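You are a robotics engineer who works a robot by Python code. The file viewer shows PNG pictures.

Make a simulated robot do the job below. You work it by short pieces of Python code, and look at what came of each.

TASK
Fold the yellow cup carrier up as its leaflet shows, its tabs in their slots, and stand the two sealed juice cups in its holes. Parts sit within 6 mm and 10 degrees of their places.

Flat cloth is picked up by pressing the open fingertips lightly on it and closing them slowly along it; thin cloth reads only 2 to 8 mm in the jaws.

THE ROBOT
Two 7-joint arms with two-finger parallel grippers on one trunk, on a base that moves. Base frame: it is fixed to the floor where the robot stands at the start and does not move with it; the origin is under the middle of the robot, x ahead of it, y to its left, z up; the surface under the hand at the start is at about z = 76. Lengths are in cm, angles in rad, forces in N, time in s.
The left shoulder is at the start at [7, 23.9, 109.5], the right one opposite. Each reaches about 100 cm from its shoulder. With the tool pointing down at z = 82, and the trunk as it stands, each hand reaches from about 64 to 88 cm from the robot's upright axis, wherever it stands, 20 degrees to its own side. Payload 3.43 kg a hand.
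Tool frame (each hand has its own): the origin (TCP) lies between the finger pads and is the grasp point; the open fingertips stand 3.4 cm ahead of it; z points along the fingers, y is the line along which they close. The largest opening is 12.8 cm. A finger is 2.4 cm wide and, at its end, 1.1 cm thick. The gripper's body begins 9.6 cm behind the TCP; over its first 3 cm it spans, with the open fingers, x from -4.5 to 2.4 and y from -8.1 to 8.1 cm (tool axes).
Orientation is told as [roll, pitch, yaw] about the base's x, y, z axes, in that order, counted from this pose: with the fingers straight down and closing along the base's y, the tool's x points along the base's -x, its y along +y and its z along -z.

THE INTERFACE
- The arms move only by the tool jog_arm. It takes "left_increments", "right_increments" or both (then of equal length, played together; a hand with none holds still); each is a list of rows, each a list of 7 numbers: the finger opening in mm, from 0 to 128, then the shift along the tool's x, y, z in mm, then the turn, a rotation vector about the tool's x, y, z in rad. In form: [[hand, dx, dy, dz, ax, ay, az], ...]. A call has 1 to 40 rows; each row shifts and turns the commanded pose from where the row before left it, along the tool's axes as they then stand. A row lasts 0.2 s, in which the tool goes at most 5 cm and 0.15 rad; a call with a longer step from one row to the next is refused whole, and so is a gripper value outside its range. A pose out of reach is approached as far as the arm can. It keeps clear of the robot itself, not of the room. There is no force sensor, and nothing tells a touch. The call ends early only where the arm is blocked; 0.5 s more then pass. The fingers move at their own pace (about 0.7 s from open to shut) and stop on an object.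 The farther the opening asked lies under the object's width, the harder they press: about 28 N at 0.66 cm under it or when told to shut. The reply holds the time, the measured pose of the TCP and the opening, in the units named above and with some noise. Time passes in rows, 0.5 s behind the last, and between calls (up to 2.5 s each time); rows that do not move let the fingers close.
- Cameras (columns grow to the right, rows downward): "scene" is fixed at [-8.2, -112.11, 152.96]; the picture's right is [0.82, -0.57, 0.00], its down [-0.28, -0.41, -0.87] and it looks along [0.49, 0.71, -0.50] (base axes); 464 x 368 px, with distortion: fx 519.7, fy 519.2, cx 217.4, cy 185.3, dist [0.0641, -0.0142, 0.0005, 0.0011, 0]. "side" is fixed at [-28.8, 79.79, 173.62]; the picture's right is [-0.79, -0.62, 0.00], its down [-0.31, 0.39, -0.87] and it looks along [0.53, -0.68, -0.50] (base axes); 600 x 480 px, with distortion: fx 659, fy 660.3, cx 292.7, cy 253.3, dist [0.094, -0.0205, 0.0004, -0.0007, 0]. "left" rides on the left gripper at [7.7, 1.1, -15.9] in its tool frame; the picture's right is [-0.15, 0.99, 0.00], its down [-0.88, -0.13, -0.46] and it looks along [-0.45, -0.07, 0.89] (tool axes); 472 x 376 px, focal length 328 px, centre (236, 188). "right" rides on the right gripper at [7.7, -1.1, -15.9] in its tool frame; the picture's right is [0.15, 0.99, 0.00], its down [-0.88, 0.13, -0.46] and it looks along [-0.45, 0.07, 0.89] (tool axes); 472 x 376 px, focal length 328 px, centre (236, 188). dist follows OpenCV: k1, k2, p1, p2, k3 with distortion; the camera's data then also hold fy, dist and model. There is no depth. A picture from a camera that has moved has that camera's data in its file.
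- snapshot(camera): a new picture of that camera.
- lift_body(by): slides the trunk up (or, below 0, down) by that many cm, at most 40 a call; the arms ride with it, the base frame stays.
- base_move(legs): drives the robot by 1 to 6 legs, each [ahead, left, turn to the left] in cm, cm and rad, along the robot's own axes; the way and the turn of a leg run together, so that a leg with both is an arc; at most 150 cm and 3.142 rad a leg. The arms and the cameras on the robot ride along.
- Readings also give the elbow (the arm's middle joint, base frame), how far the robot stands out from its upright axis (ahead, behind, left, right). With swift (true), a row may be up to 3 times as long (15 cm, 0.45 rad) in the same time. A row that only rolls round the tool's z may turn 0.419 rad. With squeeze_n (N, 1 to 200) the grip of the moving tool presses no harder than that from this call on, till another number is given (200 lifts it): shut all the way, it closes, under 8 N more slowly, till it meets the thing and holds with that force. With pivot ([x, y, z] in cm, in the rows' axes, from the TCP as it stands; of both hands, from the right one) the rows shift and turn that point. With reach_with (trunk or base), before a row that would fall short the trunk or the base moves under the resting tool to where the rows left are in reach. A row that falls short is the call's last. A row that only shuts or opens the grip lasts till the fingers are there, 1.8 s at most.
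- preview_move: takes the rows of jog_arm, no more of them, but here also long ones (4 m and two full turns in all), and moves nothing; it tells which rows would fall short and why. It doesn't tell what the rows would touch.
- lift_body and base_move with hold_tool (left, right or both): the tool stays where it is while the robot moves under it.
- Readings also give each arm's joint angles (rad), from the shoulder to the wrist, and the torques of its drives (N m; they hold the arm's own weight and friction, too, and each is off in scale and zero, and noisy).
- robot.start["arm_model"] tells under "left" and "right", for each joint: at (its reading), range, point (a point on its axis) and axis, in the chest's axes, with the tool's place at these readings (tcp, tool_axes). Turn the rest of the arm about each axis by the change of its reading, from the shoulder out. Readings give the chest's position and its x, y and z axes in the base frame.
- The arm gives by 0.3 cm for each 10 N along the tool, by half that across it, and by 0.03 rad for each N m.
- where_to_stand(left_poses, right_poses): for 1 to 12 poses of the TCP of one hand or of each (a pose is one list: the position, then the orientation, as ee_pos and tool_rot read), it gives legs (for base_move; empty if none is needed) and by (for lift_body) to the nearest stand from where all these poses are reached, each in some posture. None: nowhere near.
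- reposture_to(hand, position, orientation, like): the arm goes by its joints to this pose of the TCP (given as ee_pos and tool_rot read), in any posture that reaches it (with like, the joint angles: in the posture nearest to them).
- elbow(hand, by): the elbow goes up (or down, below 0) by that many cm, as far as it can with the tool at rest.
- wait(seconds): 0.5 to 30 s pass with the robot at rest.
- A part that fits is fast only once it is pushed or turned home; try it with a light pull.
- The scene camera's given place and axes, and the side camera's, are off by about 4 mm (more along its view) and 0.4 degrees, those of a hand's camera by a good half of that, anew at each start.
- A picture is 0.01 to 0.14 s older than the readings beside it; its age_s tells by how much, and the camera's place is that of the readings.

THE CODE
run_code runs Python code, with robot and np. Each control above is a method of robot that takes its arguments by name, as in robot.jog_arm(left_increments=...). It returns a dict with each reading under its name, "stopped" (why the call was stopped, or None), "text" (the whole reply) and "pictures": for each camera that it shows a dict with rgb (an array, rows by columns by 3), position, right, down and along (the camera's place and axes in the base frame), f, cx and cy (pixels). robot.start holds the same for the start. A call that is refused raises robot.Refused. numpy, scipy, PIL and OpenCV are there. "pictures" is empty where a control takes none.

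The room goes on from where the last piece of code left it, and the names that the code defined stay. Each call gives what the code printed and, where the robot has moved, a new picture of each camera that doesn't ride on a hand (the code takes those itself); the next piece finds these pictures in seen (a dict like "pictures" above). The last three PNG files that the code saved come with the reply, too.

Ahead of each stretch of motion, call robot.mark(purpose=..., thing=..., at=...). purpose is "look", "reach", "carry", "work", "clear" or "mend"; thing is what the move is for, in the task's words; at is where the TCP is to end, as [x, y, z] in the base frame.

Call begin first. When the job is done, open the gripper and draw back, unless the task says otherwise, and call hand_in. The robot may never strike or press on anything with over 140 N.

Request:
begin()

```text
The code runs in /workdir/runs/start0.
time: 0.0
left_ee_pos: [56.2, -10.35, 105.44]
left_tool_rot: [0.001, 0.002, 0.001]
left_width: 12.79
left_joint angles: [1.813, 0.021, -1.36, 1.414, -1.361, 1.815, -1.698]
left_joint torques: [28.95, 5.76, 13.7, -3.75, -0.16, -0.17, 0.39]
left_elbow: [48.43, 21.65, 120.35]
right_ee_pos: [42.54, -50.75, 108.85]
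right_tool_rot: [0.003, 0.001, 0.0]
right_width: 12.78
right_joint angles: [0.012, 2.077, 0.197, 1.918, 2.112, -1.576, 0.398]
right_joint torques: [9.55, 20.93, 7.14, -2.12, 0.0, 0.06, -0.08]
right_elbow: [9.88, -61.17, 130.68]
trunk travel left (down, up): [-57.5, 36.5]
robot x, y, heading: [0.08, -0.04, -0.001]
stands out: [60.7, 29.9, 30.2, 69.9]
chest position: [0.41, -0.19, 109.48]
chest axes: [[1.0, 0.0, -0.0034], [0.0, 1.0, 0.0022], [0.0034, -0.0022, 1.0]]
at 0 s; pictures: scene, side
```

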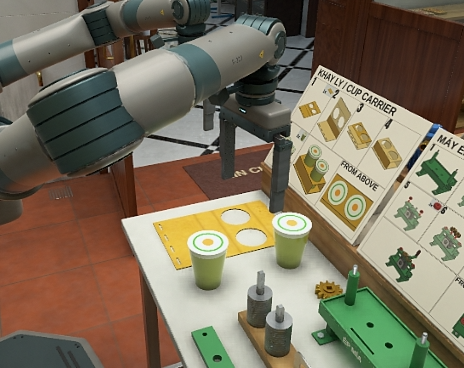

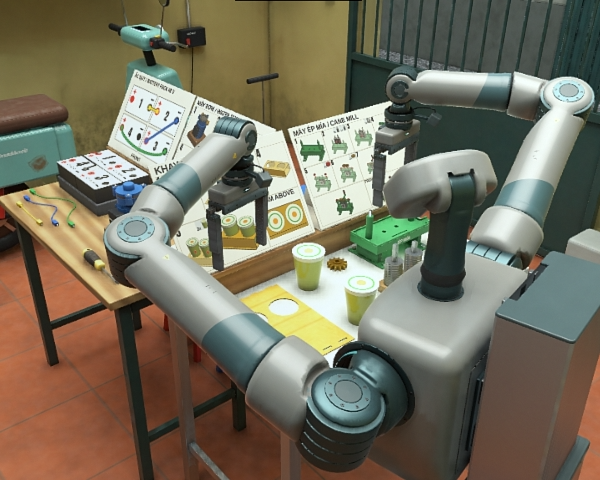

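```python
import numpy as np, cv2
from PIL import Image
print(robot.start.keys())
P={}
for c in ['scene','side','left','right']:
    r=robot.snapshot(camera=c)
    p=r['pictures'][c]; P[c]=p
    print(c,{k:v for k,v in p.items() if k!='rgb'})
def save(a,name,s=1,box=None):
    if box: a=a[box[1]:box[3],box[0]:box[2]]
    Image.fromarray(cv2.resize(a,None,fx=s,fy=s,interpolation=cv2.INTER_CUBIC)).save(name)
save(P['left']['rgb'],'l.png',2)
save(P['right']['rgb'],'r.png',2)
save(P['scene']['rgb'],'s.png',4,(140,50,464,320))
print(robot.start['arm_model'])
```

```text
dict_keys(['stopped', 'text', 'time', 'left_ee_pos', 'left_tool_rot', 'left_width', 'left_joint angles', 'left_joint torques', 'left_elbow', 'right_ee_pos', 'right_tool_rot', 'right_width', 'right_joint angles', 'right_joint torques', 'right_elbow', 'trunk travel left (down, up)', 'robot x, y, heading', 'stands out', 'chest position', 'chest axes', 'pictures', 'arm_model'])
scene {'position': array([  -8.2 , -112.11,  152.96]), 'right': array([ 0.8221, -0.5693,  0.    ]), 'down': array([-0.2826, -0.4081, -0.8681]), 'along': array([ 0.4942,  0.7137, -0.4964]), 'f': 519.7, 'cx': 217.4, 'cy': 185.3, 'fy': 519.2, 'dist': array([ 0.0641, -0.0142,  0.0005,  0.0011,  0.    ]), 'model': 'radial', 'age_s': 0.046}
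side {'position': array([-28.8 ,  79.79, 173.62]), 'right': array([-0.7882, -0.6155,  0.    ]), 'down': array([-0.3065,  0.3926, -0.8671]), 'along': array([ 0.5337, -0.6835, -0.4981]), 'f': 659.0, 'cx': 292.7, 'cy': 253.3, 'fy': 660.3, 'dist': array([ 0.094 , -0.0205,  0.0004, -0.0007,  0.    ]), 'model': 'radial', 'age_s': 0.039}
left {'position': array([ 48.46,  -9.23, 121.39]), 'right': array([0.1466, 0.9892, 0.0011]), 'down': array([ 0.8818, -0.1312,  0.453 ]), 'along': array([ 0.4482, -0.0655, -0.8915]), 'f': 327.8, 'cx': 236.0, 'cy': 188.0, 'age_s': 0.038}
right {'position': array([ 34.71, -52.1 , 124.82]), 'right': array([-1.461e-01,  9.893e-01,  5.000e-04]), 'down': array([0.8813, 0.13  , 0.4542]), 'along': array([ 0.4493,  0.0668, -0.8908]), 'f': 327.8, 'cx': 236.0, 'cy': 188.0, 'age_s': 0.035}
{'left': {'at': [1.81252, 0.02147, -1.35979, 1.41319, -1.36136, 1.81514, -1.69838], 'range': [[-1.15192, 2.96706], [-0.40143, 2.56563], [-2.56563, 2.56563], [0.03491, 2.51327], [-2.86234, 2.86234], [-2.00713, 2.00713], [-3.00197, 3.00197]], 'point': [[6.63, 16.57, 0.02], [6.63, 24.19, 0.0], [19.09, 24.47, 3.12], [48.08, 21.94, 11.09], [52.54, 12.15, 14.41], [55.33, -9.85, 20.04], [55.36, -9.87, 14.54]], 'axis': [[0.0, -1.0, 0.0022], [-0.2427, 0.0022, 0.9701], [-0.9699, -0.022, -0.2426], [0.2417, -0.2115, -0.947], [-0.1221, 0.9616, -0.246], [0.9919, 0.1273, 0.0052], [-0.0056, 0.0034, 1.0]], 'slides': [False, False, False, False, False, False, False], 'tcp': [55.46, -9.94, -3.56], 'tool_axes': [[-1.0, -0.0001, -0.0056], [-0.0001, 1.0, -0.0034], [0.0056, -0.0034, -1.0]]}, 'right': {'at': [0.01152, 2.07607, 0.19775, 1.91794, 2.11272, -1.57673, 0.39724], 'range': [[-1.15192, 2.96706], [-0.40143, 2.56563], [-2.56563, 2.56563], [0.03491, 2.51327], [-2.86234, 2.86234], [-2.00713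, 2.00713], [-3.00197, 3.00197]], 'point': [[6.63, -16.09, 0.09], [6.63, -23.7, 0.11], [6.53, -34.93, 6.36], [9.51, -60.83, 21.54], [20.5, -59.23, 23.35], [41.6, -50.37, 23.57], [41.64, -50.39, 18.07]], 'axis': [[0.0, -1.0, 0.0022], [-0.9999, 0.0, -0.015], [-0.0073, -0.8739, 0.486], [-0.2094, 0.4766, 0.8538], [0.922, 0.3872, 0.01], [0.3871, -0.922, 0.0055], [0.0058, -0.0036, -1.0]], 'slides': [False, False, False, False, False, False, False], 'tcp': [41.74, -50.46, -0.03], 'tool_axes': [[-1.0, -0.0004, -0.0058], [-0.0004, 1.0, -0.0036], [0.0058, -0.0036, -1.0]]}}
at 0 s; pictures: l.png, r.png, s.png
```

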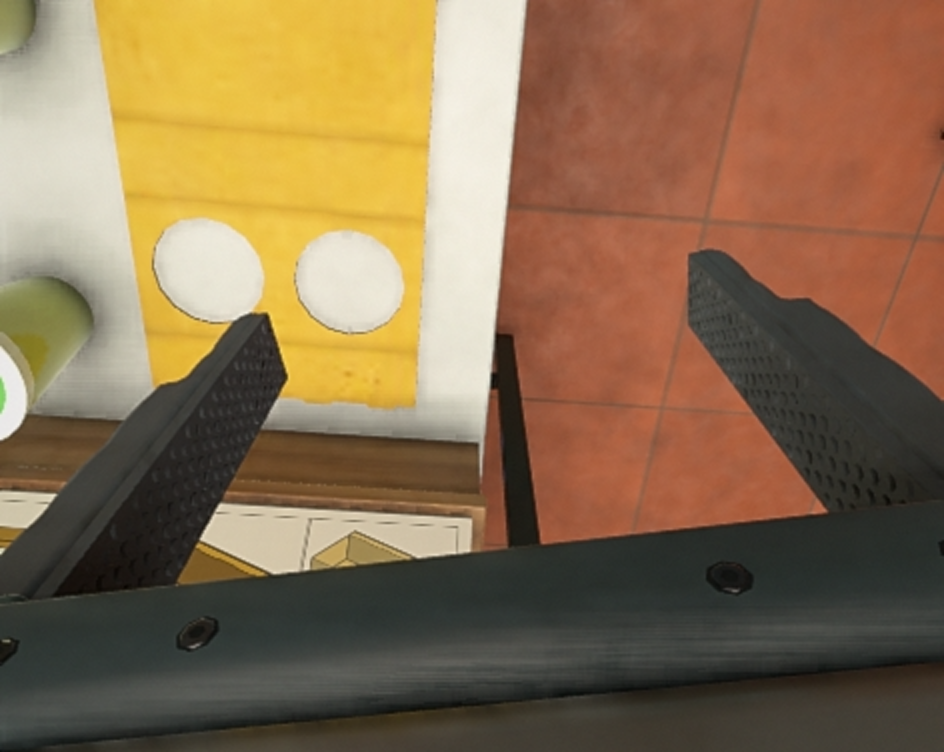

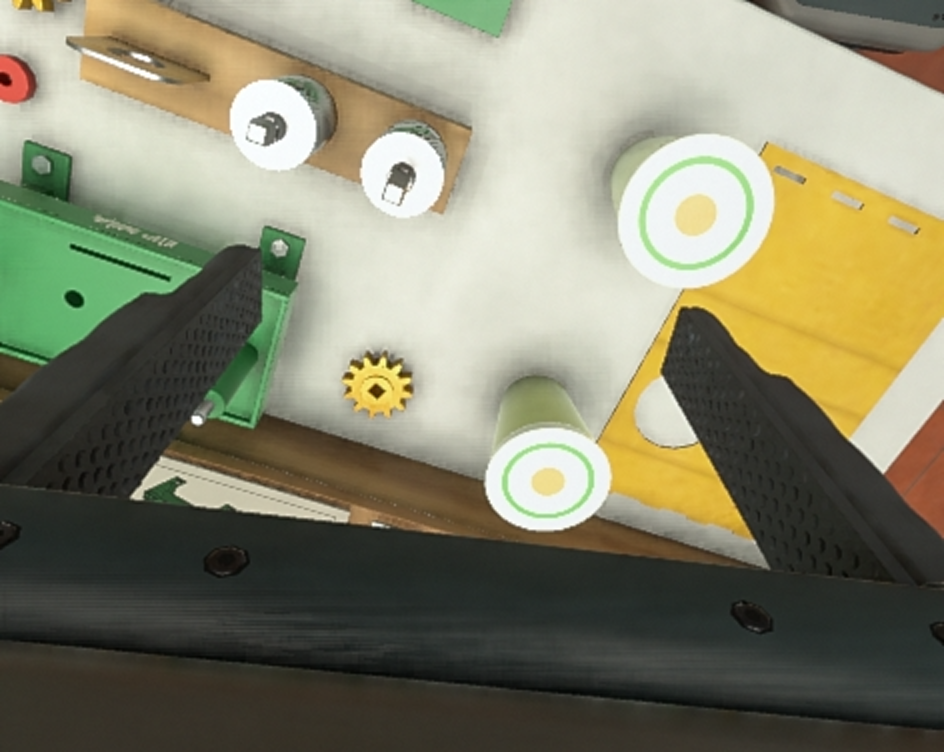

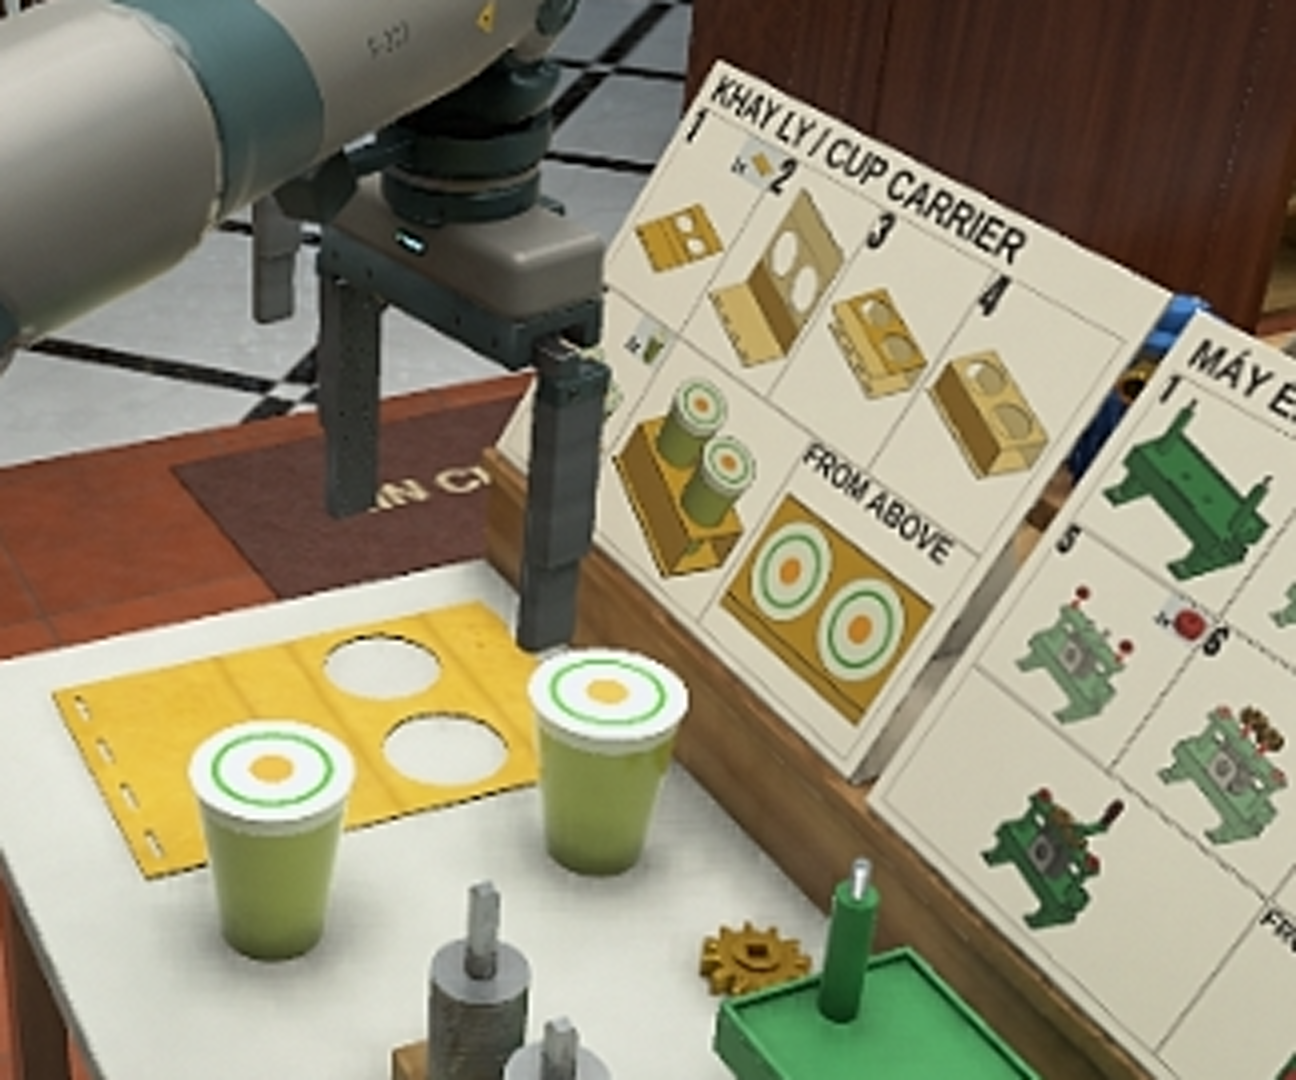

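```python
def avg(c,n=8):
    ps=[robot.snapshot(camera=c)['pictures'][c] for i in range(n)]
    p=dict(ps[0]); p['rgb']=np.mean([q['rgb'].astype(float) for q in ps],0).round().astype(np.uint8)
    for k in ['position','right','down','along']: p[k]=np.mean([q[k] for q in ps],0)
    return p
for c in P: P[c]=avg(c)
def proj(p,X):
    X=np.atleast_2d(np.array(X,float))-p['position']
    x=X@p['right'];y=X@p['down'];z=X@p['along']
    x=x/z;y=y/z
    if 'dist' in p:
        k1,k2,p1,p2,k3=p['dist']; r2=x*x+y*y; g=1+k1*r2+k2*r2*r2+k3*r2**3
        x,y=x*g+2*p1*x*y+p2*(r2+2*x*x), y*g+p1*(r2+2*y*y)+2*p2*x*y
    return np.c_[p['f']*x+p['cx'],p.get('fy',p['f'])*y+p['cy']]
def ray(p,uv):
    K=np.array([[p['f'],0,p['cx']],[0,p.get('fy',p['f']),p['cy']],[0,0,1]])
    x,y=cv2.undistortPoints(np.array([[uv]],float),K,p.get('dist',np.zeros(5)))[0,0]
    d=x*p['right']+y*p['down']+p['along']; return d/np.linalg.norm(d)
def onz(p,uv,z):
    d=ray(p,uv); return p['position']+d*(z-p['position'][2])/d[2]
def tri(obs):
    A=np.zeros((3,3));b=np.zeros(3)
    for p,uv in obs:
        d=ray(p,uv);M=np.eye(3)-np.outer(d,d);A+=M;b+=M@p['position']
    X=np.linalg.solve(A,b)
    return X,[np.round(proj(p,X)[0]-uv,1) for p,uv in obs]
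def ortho(p,z,x0,x1,y0,y1,s=20,grid=5):
    # picture: up = +x, left = +y
    xs=x1-(np.arange(int((x1-x0)*s))+.5)/s; ys=y1-(np.arange(int((y1-y0)*s))+.5)/s
    Y,X=np.meshgrid(ys,xs)
    uv=proj(p,np.c_[X.ravel(),Y.ravel(),np.full(X.size,z)]).reshape(*X.shape,2).astype(np.float32)
    im=cv2.remap(p['rgb'],uv[...,0],uv[...,1],cv2.INTER_CUBIC)
    if grid:
        for x in np.arange(np.ceil(x0/grid)*grid,x1,grid):
            r=int((x1-x)*s); cv2.line(im,(0,r),(12,r),(0,0,255),1); cv2.putText(im,'%g'%x,(14,r+4),0,.45,(0,0,255),1)
            for y in np.arange(np.ceil(y0/grid)*grid,y1,grid):
                cv2.circle(im,(int((y1-y)*s),r),1,(0,0,255),-1)
        for y in np.arange(np.ceil(y0/grid)*grid,y1,grid):
            r=int((y1-y)*s); cv2.line(im,(r,0),(r,12),(0,0,255),1); cv2.putText(im,'%g'%y,(r-12,26),0,.45,(0,0,255),1)
    return im
save(P['scene']['rgb'],'s.png',8,(280,60,440,250))
save(P['side']['rgb'],'d.png',5,(160,150,400,380))
ims=[ortho(P[c],76,25,75,-50,-5,14) for c in ['scene','side','left','right']]
Image.fromarray(np.vstack([np.hstack(ims[:2]),np.hstack(ims[2:])])).save('o.png')
```

```text
at 0 s; pictures: s.png, d.png, o.png
```

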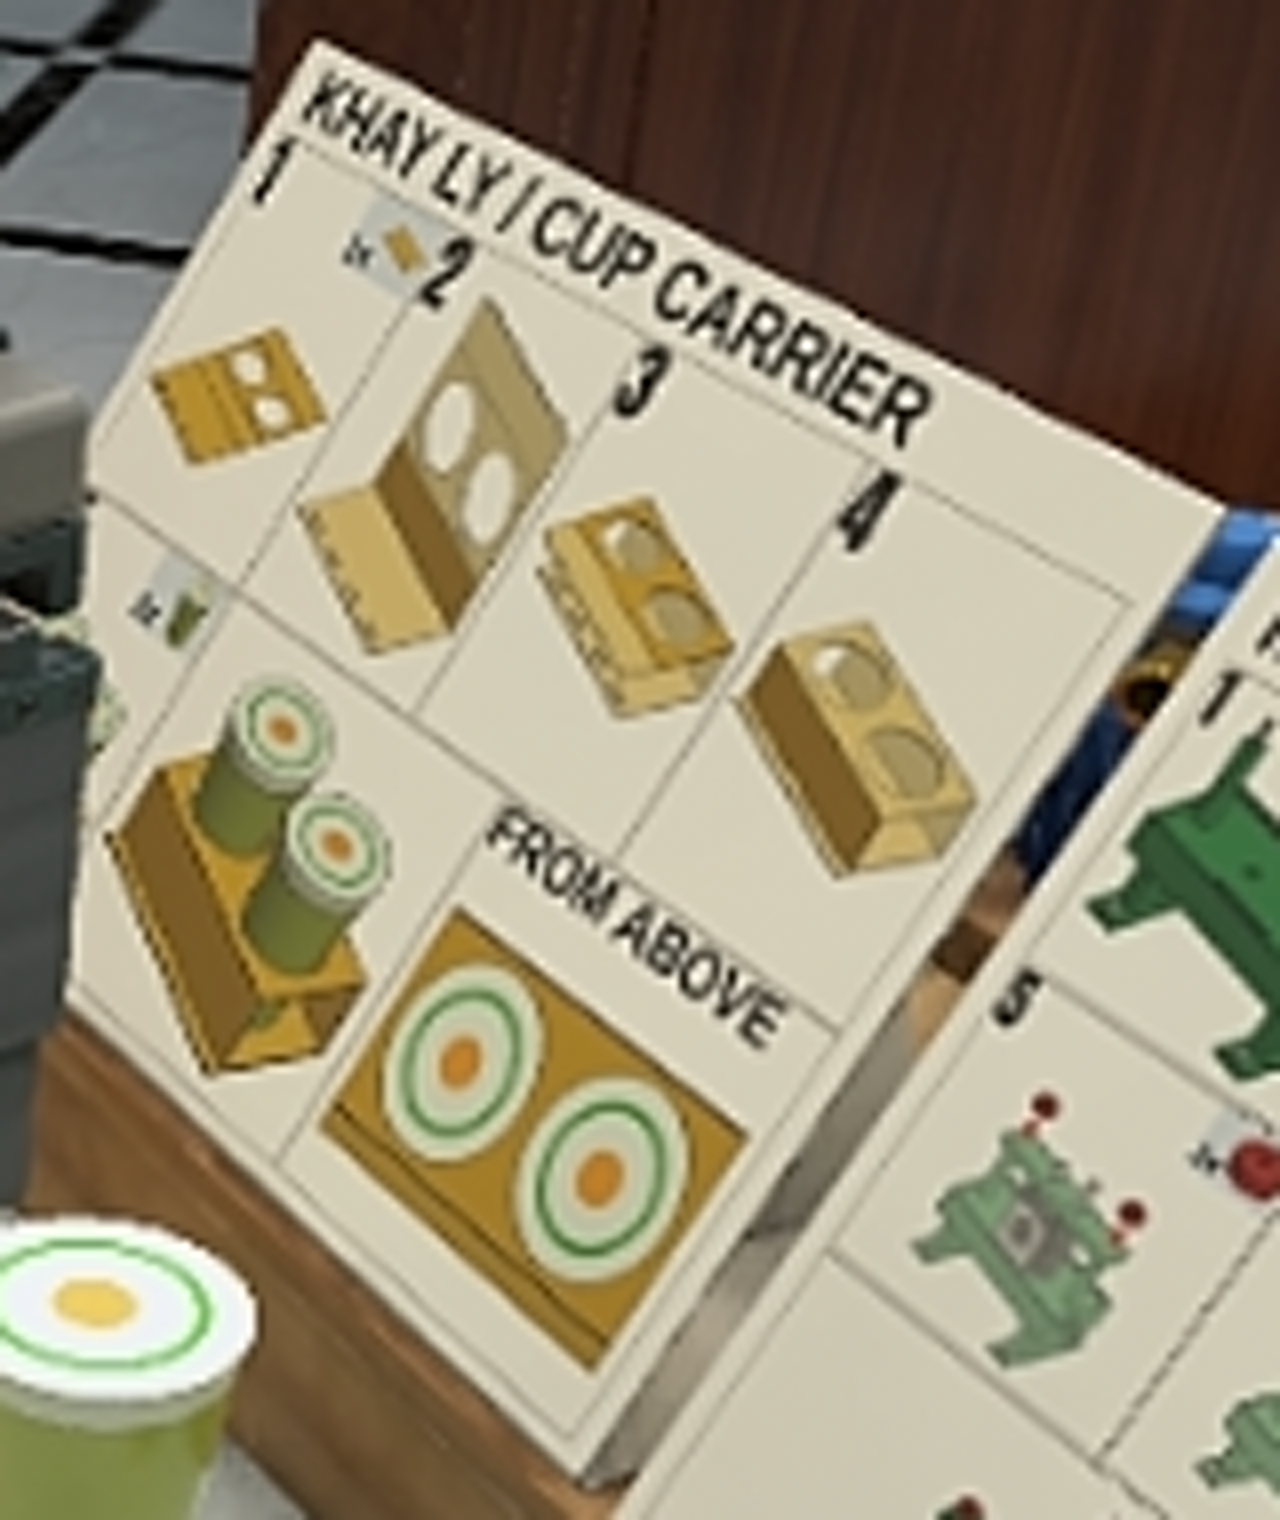

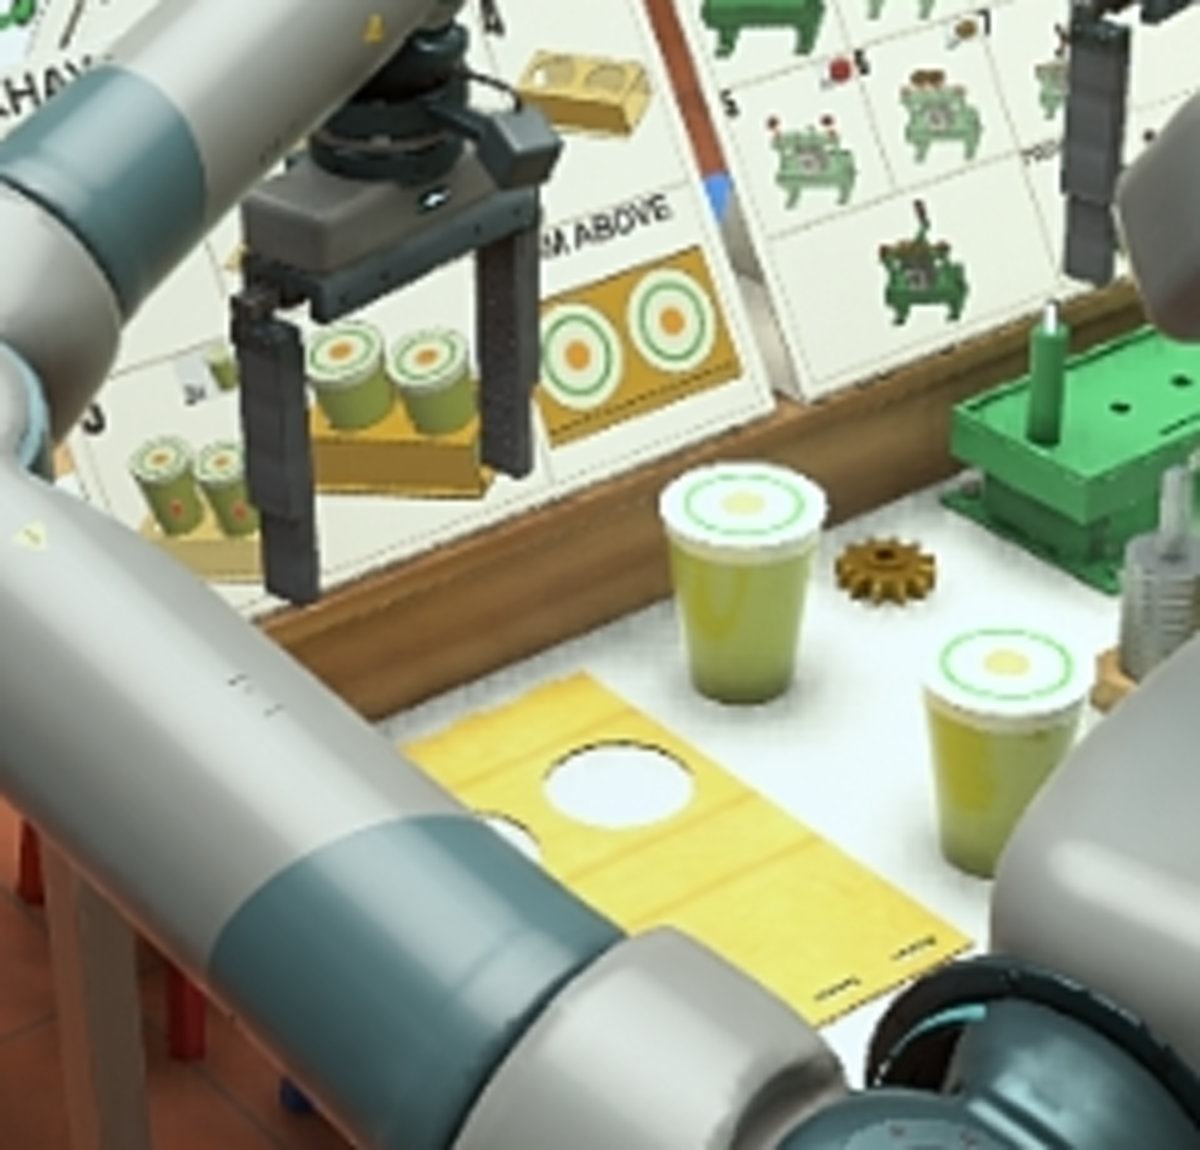

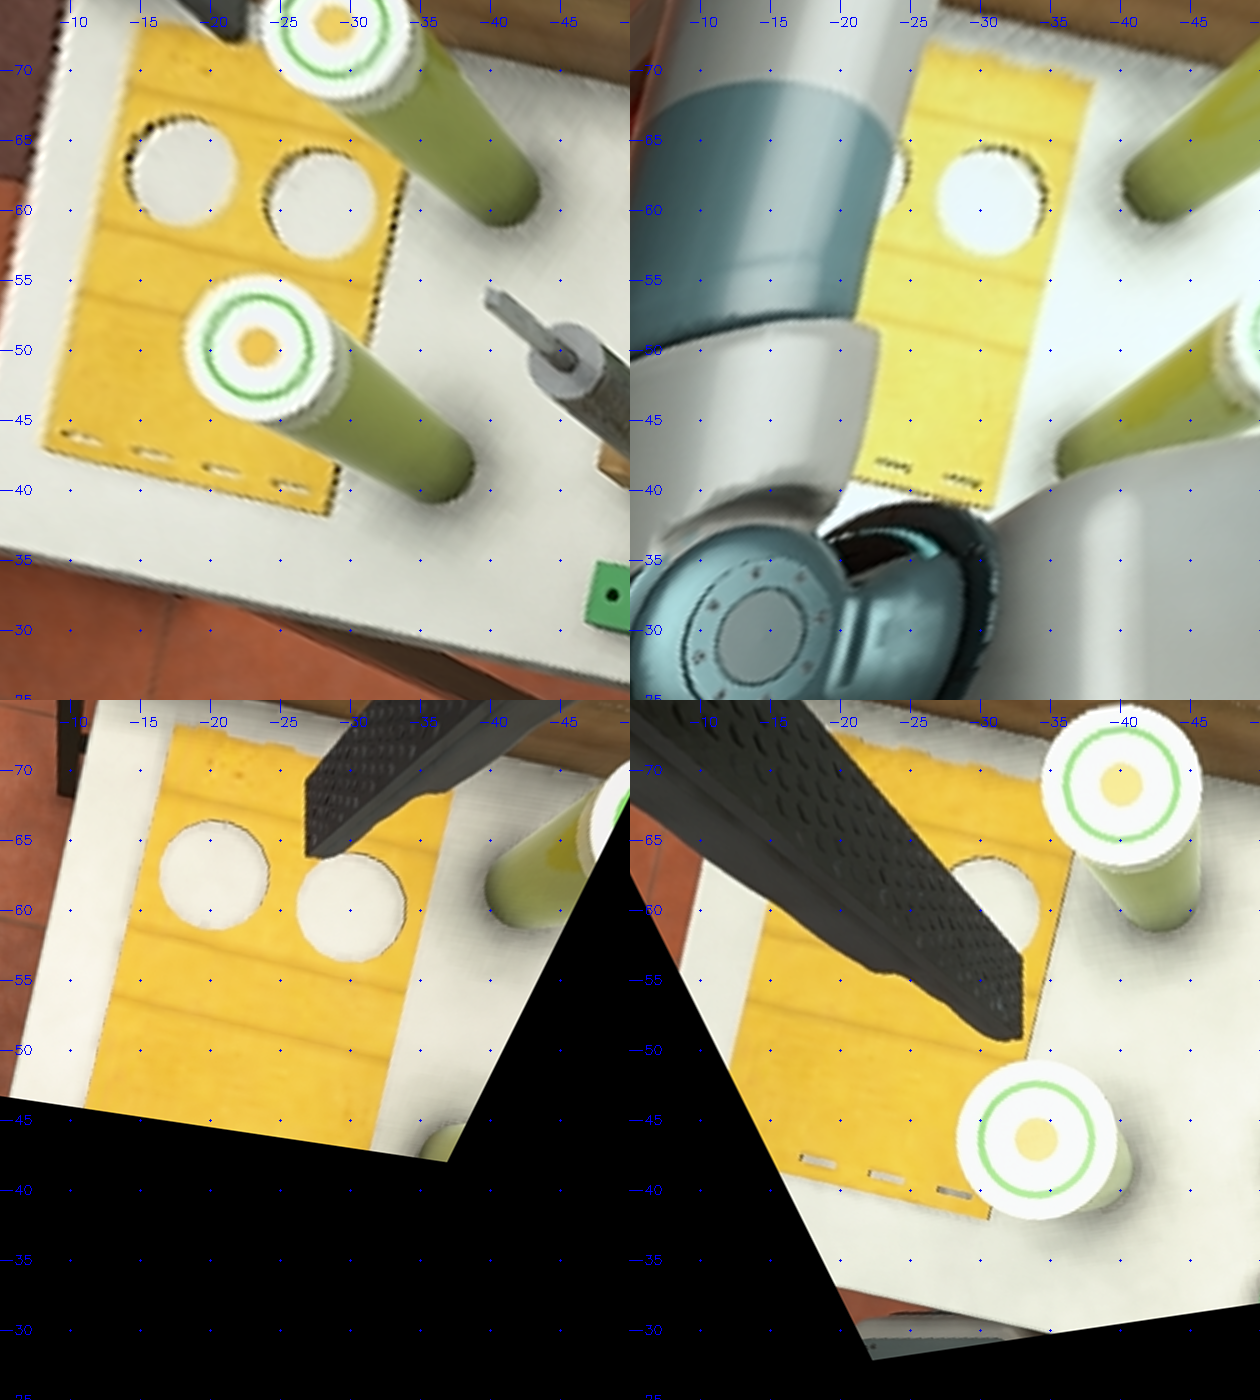

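```python
ims=[ortho(P[c],76,15,125,-70,40,6,10) for c in ['scene','side']]
Image.fromarray(np.hstack(ims)).save('o.png')
save(P['left']['rgb'],'l.png',6,(30,30,270,250))
save(P['right']['rgb'],'r.png',7,(290,50,472,295))
```

```text
at 0 s; pictures: o.png, l.png, r.png
```

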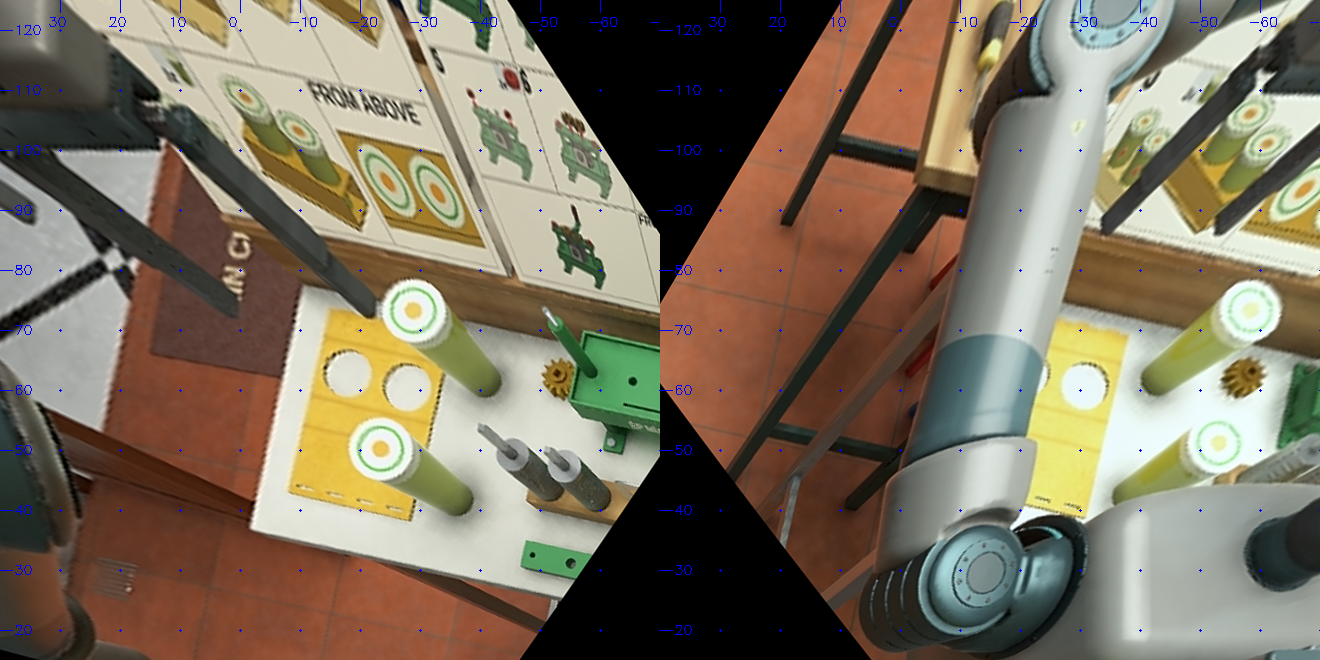

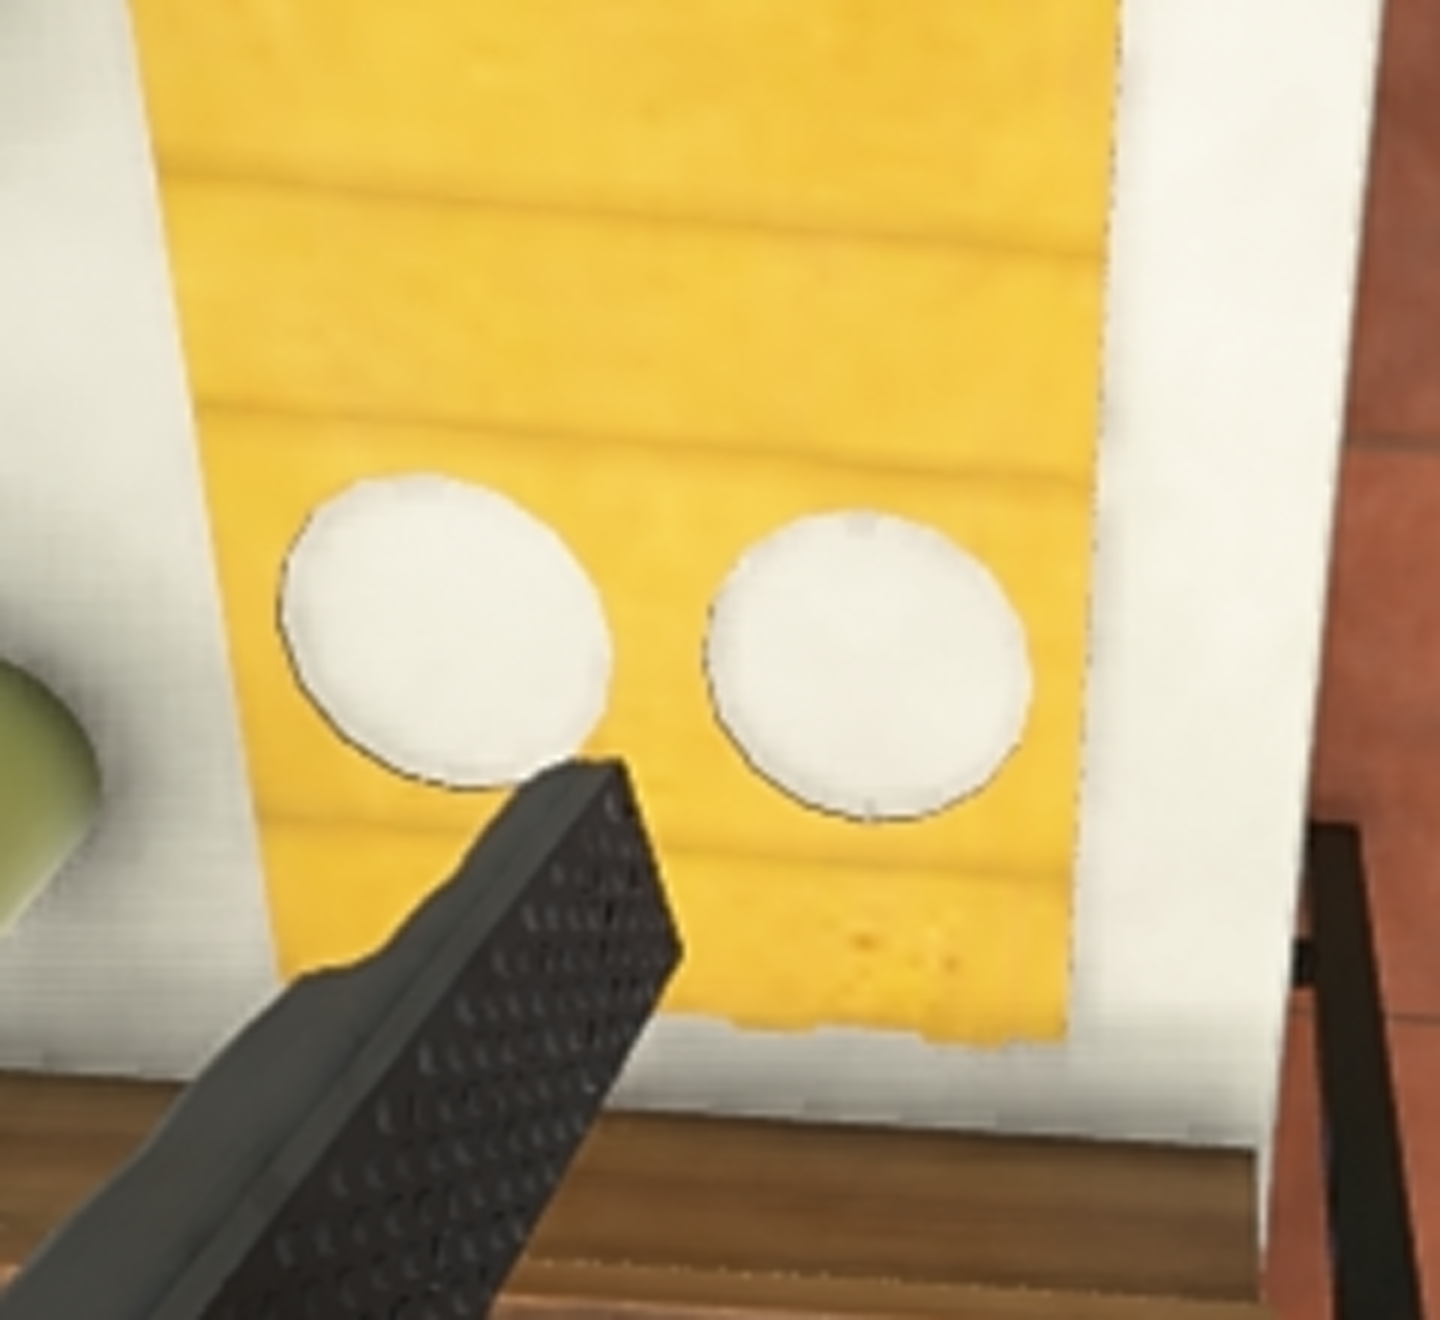

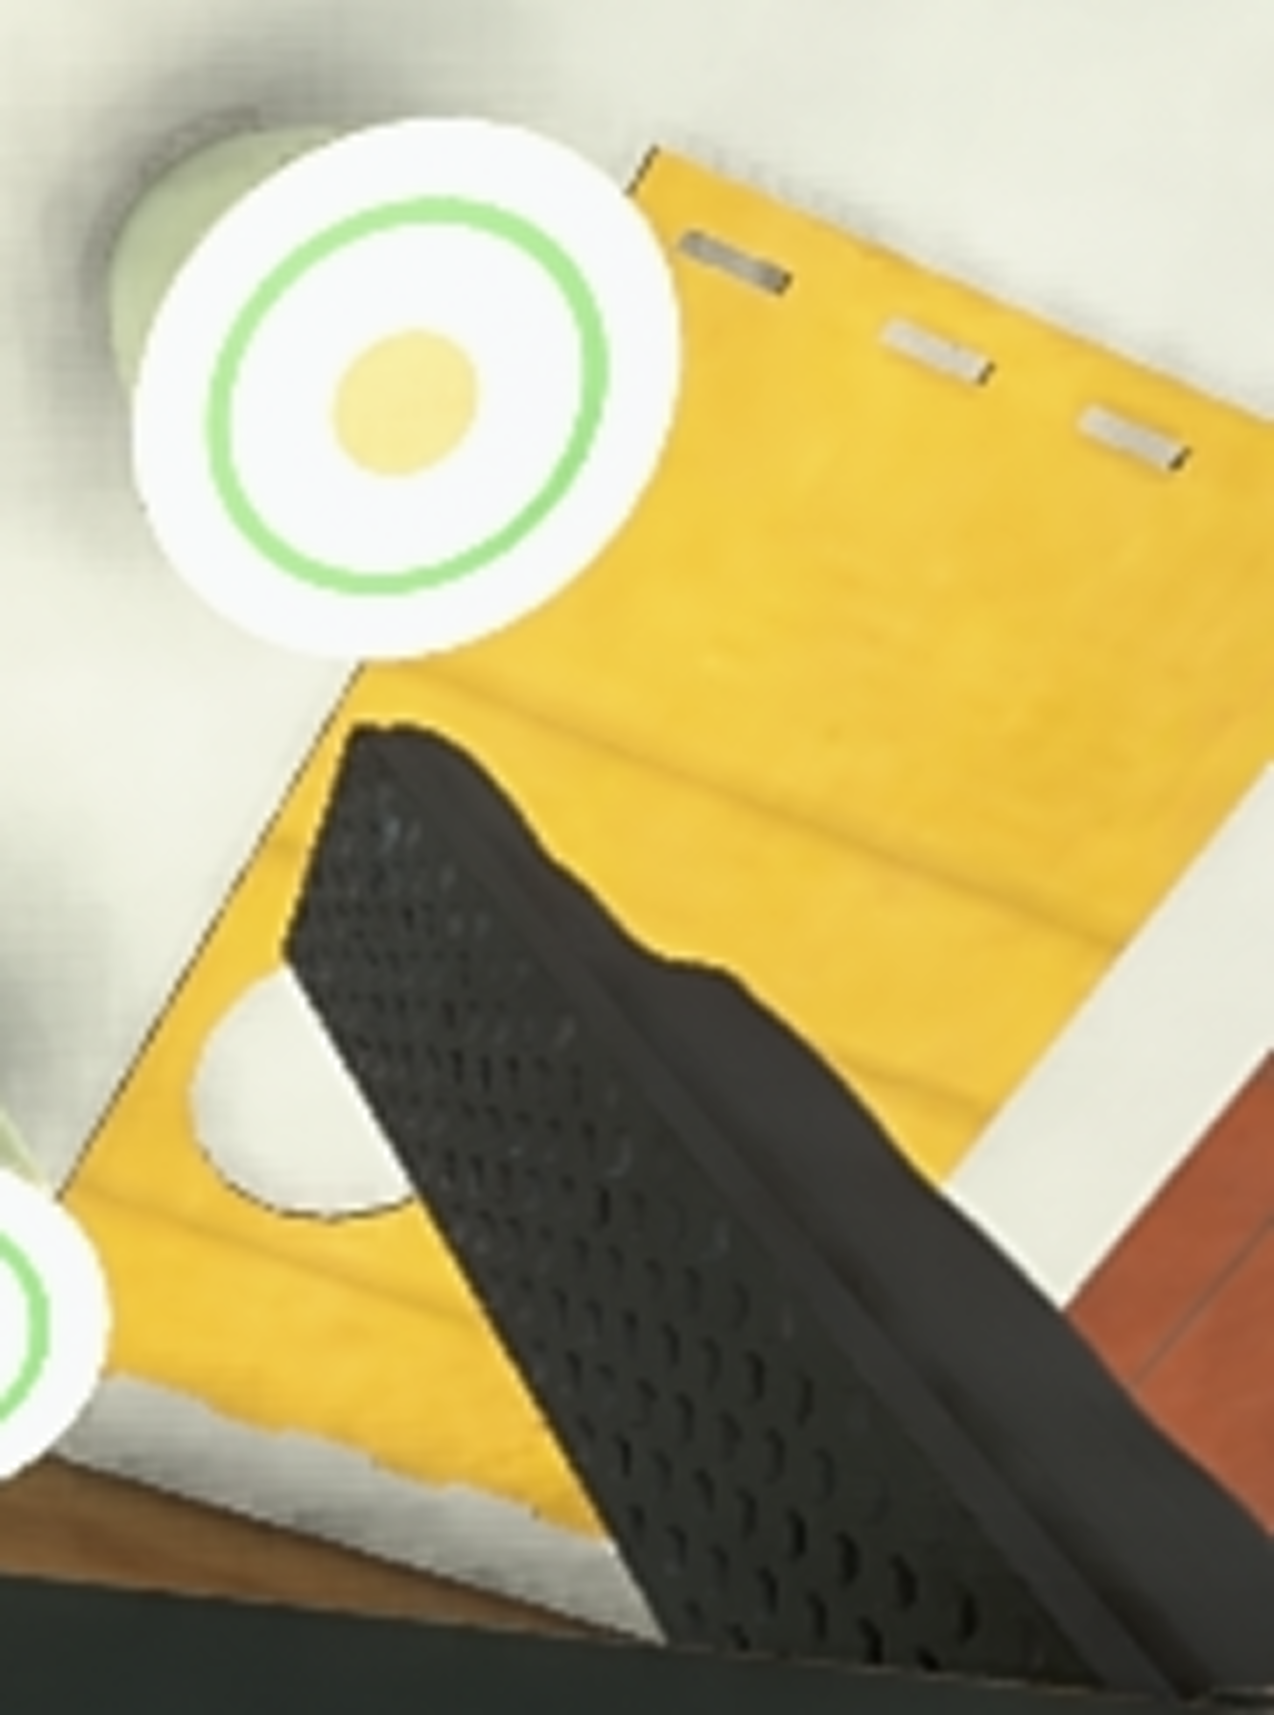

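```python
from scipy.optimize import least_squares
from scipy.spatial.transform import Rotation as Rot
from scipy.ndimage import map_coordinates, gaussian_filter
for c in ['left','right']:
    P[c]['cx']=235.5;P[c]['cy']=187.5
def yel(p):
    a=p['rgb'].astype(float); return a[...,0]-a[...,2]
def adj(p,d):
    q=dict(p); R=Rot.from_rotvec(d[3:6]).as_matrix()
    q['position']=p['position']+d[:3]
    for k in ['right','down','along']: q[k]=R@p[k]
    return q
# sheet frame: origin middle of near edge, u away, v left
def S2W(s,pts):
    pts=np.atleast_2d(np.array(pts,float)); c,sn=np.cos(s[2]),np.sin(s[2])
    h=pts[:,2] if pts.shape[1]>2 else 0
    return np.c_[s[0]+c*pts[:,0]-sn*pts[:,1], s[1]+sn*pts[:,0]+c*pts[:,1], s[3]+h+0*pts[:,0]]
def model(g):
    W,L,hu,hv,hr=g; pts=[];nr=[]
    for u in np.arange(.7,30,.5):
        pts+= [[u,W/2],[u,-W/2]]; nr+=[[0,1],[0,-1]]
    for v in np.arange(-9.5,9.6,.5):
        pts+=[[0,v]];nr+=[[-1,0]]
    for v in [-9.6,-5.3,-5,-4.7,-.3,0,.3,4.7,5,5.3,9.6]:
        pts+=[[L,v]];nr+=[[1,0]]
    for sg in [1,-1]:
        for a in np.arange(0,6.28,.15):
            pts+=[[hu+hr*np.cos(a),sg*hv+hr*np.sin(a)]];nr+=[[-np.cos(a),-np.sin(a)]]
    return np.array(pts),np.array(nr,float)
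def find_edges(p,X,Xn,rng=4,thr=60):
    Y=yel(p); a=proj(p,X); b=proj(p,Xn); n=b-a; n/=np.linalg.norm(n,axis=1)[:,None]
    t=np.arange(-rng,rng+.01,.1); out=[]
    H,Wd=Y.shape
    for i in range(len(a)):
        q=a[i]+t[:,None]*n[i]
        if q.min()<1 or q[:,0].max()>Wd-2 or q[:,1].max()>H-2: continue
        y=map_coordinates(Y,[q[:,1],q[:,0]],order=1)
        hi=y[:8].mean(); lo=y[-8:].mean()
        if hi-lo<thr or lo>35: continue
        if map_coordinates(p['rgb'][...,1].astype(float),[q[-1:,1],q[-1:,0]],order=1)[0]<150: continue
        k=np.argmax(y<(hi+lo)/2)
        out.append((i,q[k],n[i]))
    return out
cams=['scene','side','left','right']
x=np.r_[40.4,-20.5,-.22,76.4, 20.6,30.9,21.7,5.05,3.9, np.zeros(24)]
x[9:12]=[0,-1.6,0]
sig=np.r_[[.4,.4,.5]+[.007]*3,[.4,.4,.5]+[.007]*3,[.22]*3+[.004]*3,[.22]*3+[.004]*3]
for it,rng in enumerate([7,5,4,3,3]):
    pts,nr=model(x[4:9]); E={}
    for j,c in enumerate(cams):
        E[c]=find_edges(adj(P[c],x[9+6*j:15+6*j]),S2W(x,pts),S2W(x,pts+.1*nr),rng)
    def res(x):
        pts,nr=model(x[4:9]); X=S2W(x,pts); r=[]
        for j,c in enumerate(cams):
            a=proj(adj(P[c],x[9+6*j:15+6*j]),X)
            r+=[((a[i]-q)@n)/.6 for i,q,n in E[c]]
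        return np.r_[r,x[9:]/sig]
    o=least_squares(res,x,loss='soft_l1'); x=o.x
    print([len(E[c]) for c in cams],np.round(x[:9],3),o.cost)
print(np.round(x[9:].reshape(4,6),4))
cov=np.linalg.inv(o.jac.T@o.jac); print(np.sqrt(np.diag(cov))[:9])
s0=x[:4].copy(); PA={c:adj(P[c],x[9+6*j:15+6*j]) for j,c in enumerate(cams)}; xfit=x.copy()
def orthoS(p,s,u0,u1,v0,v1,sc=30,h=0,grid=1):
    us=u1-(np.arange(int((u1-u0)*sc))+.5)/sc; vs=v1-(np.arange(int((v1-v0)*sc))+.5)/sc
    V,U=np.meshgrid(vs,us)
    uv=proj(p,S2W(s,np.c_[U.ravel(),V.ravel(),np.full(U.size,h)])).reshape(*U.shape,2).astype(np.float32)
    im=cv2.remap(p['rgb'],uv[...,0],uv[...,1],cv2.INTER_CUBIC)
    if grid:
        for u in np.arange(np.ceil(u0/grid)*grid,u1,grid):
            r=int((u1-u)*sc); cv2.putText(im,'%g'%u,(2,r+4),0,.4,(0,0,255),1)
            for v in np.arange(np.ceil(v0/grid)*grid,v1,grid): cv2.circle(im,(int((v1-v)*sc),r),1,(0,0,255),-1)
        for v in np.arange(np.ceil(v0/grid)*grid,v1,grid): cv2.putText(im,'%g'%v,(int((v1-v)*sc)-8,12),0,.35,(0,0,255),1)
    return im
Image.fromarray(np.hstack([orthoS(PA[c],s0,-9,36,-13,17,26) for c in ['left','right']])).save('o.png')
Image.fromarray(np.hstack([orthoS(PA[c],s0,-9,36,-13,17,26) for c in ['scene','side']])).save('o2.png')
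```

```text
[177, 94, 186, 101] [ 40.316 -20.484  -0.226  76.159  20.406  31.247  21.472   5.      3.876] 130.32585661042674
[196, 115, 189, 113] [ 40.369 -20.388  -0.228  76.186  20.435  31.261  21.466   5.02    3.882] 63.72672340476849
[208, 120, 190, 115] [ 40.428 -20.364  -0.228  76.109  20.459  31.314  21.481   5.021   3.892] 47.339705238934656
[216, 124, 190, 117] [ 40.465 -20.35   -0.229  76.101  20.462  31.323  21.482   5.022   3.894] 26.449070106466635
[216, 124, 190, 117] [ 40.461 -20.353  -0.229  76.098  20.461  31.329  21.485   5.022   3.894] 26.99456504040632
[[-2.183e-01 -4.553e-01  4.588e-01 -1.080e-02 -7.000e-04 -5.200e-03]
 [-7.670e-02  1.178e-01  3.900e-03  1.000e-03  1.100e-03  7.000e-04]
 [ 1.060e-02 -5.640e-02 -1.236e-01 -2.300e-03  5.000e-04  2.200e-03]
 [ 7.400e-02  1.291e-01  4.230e-02  2.000e-04 -3.200e-03 -8.000e-04]]
[0.19497005 0.19108196 0.00253736 0.21280326 0.05088441 0.0741673
 0.04702749 0.01725177 0.01326612]
at 0 s; pictures: o.png, o2.png
```

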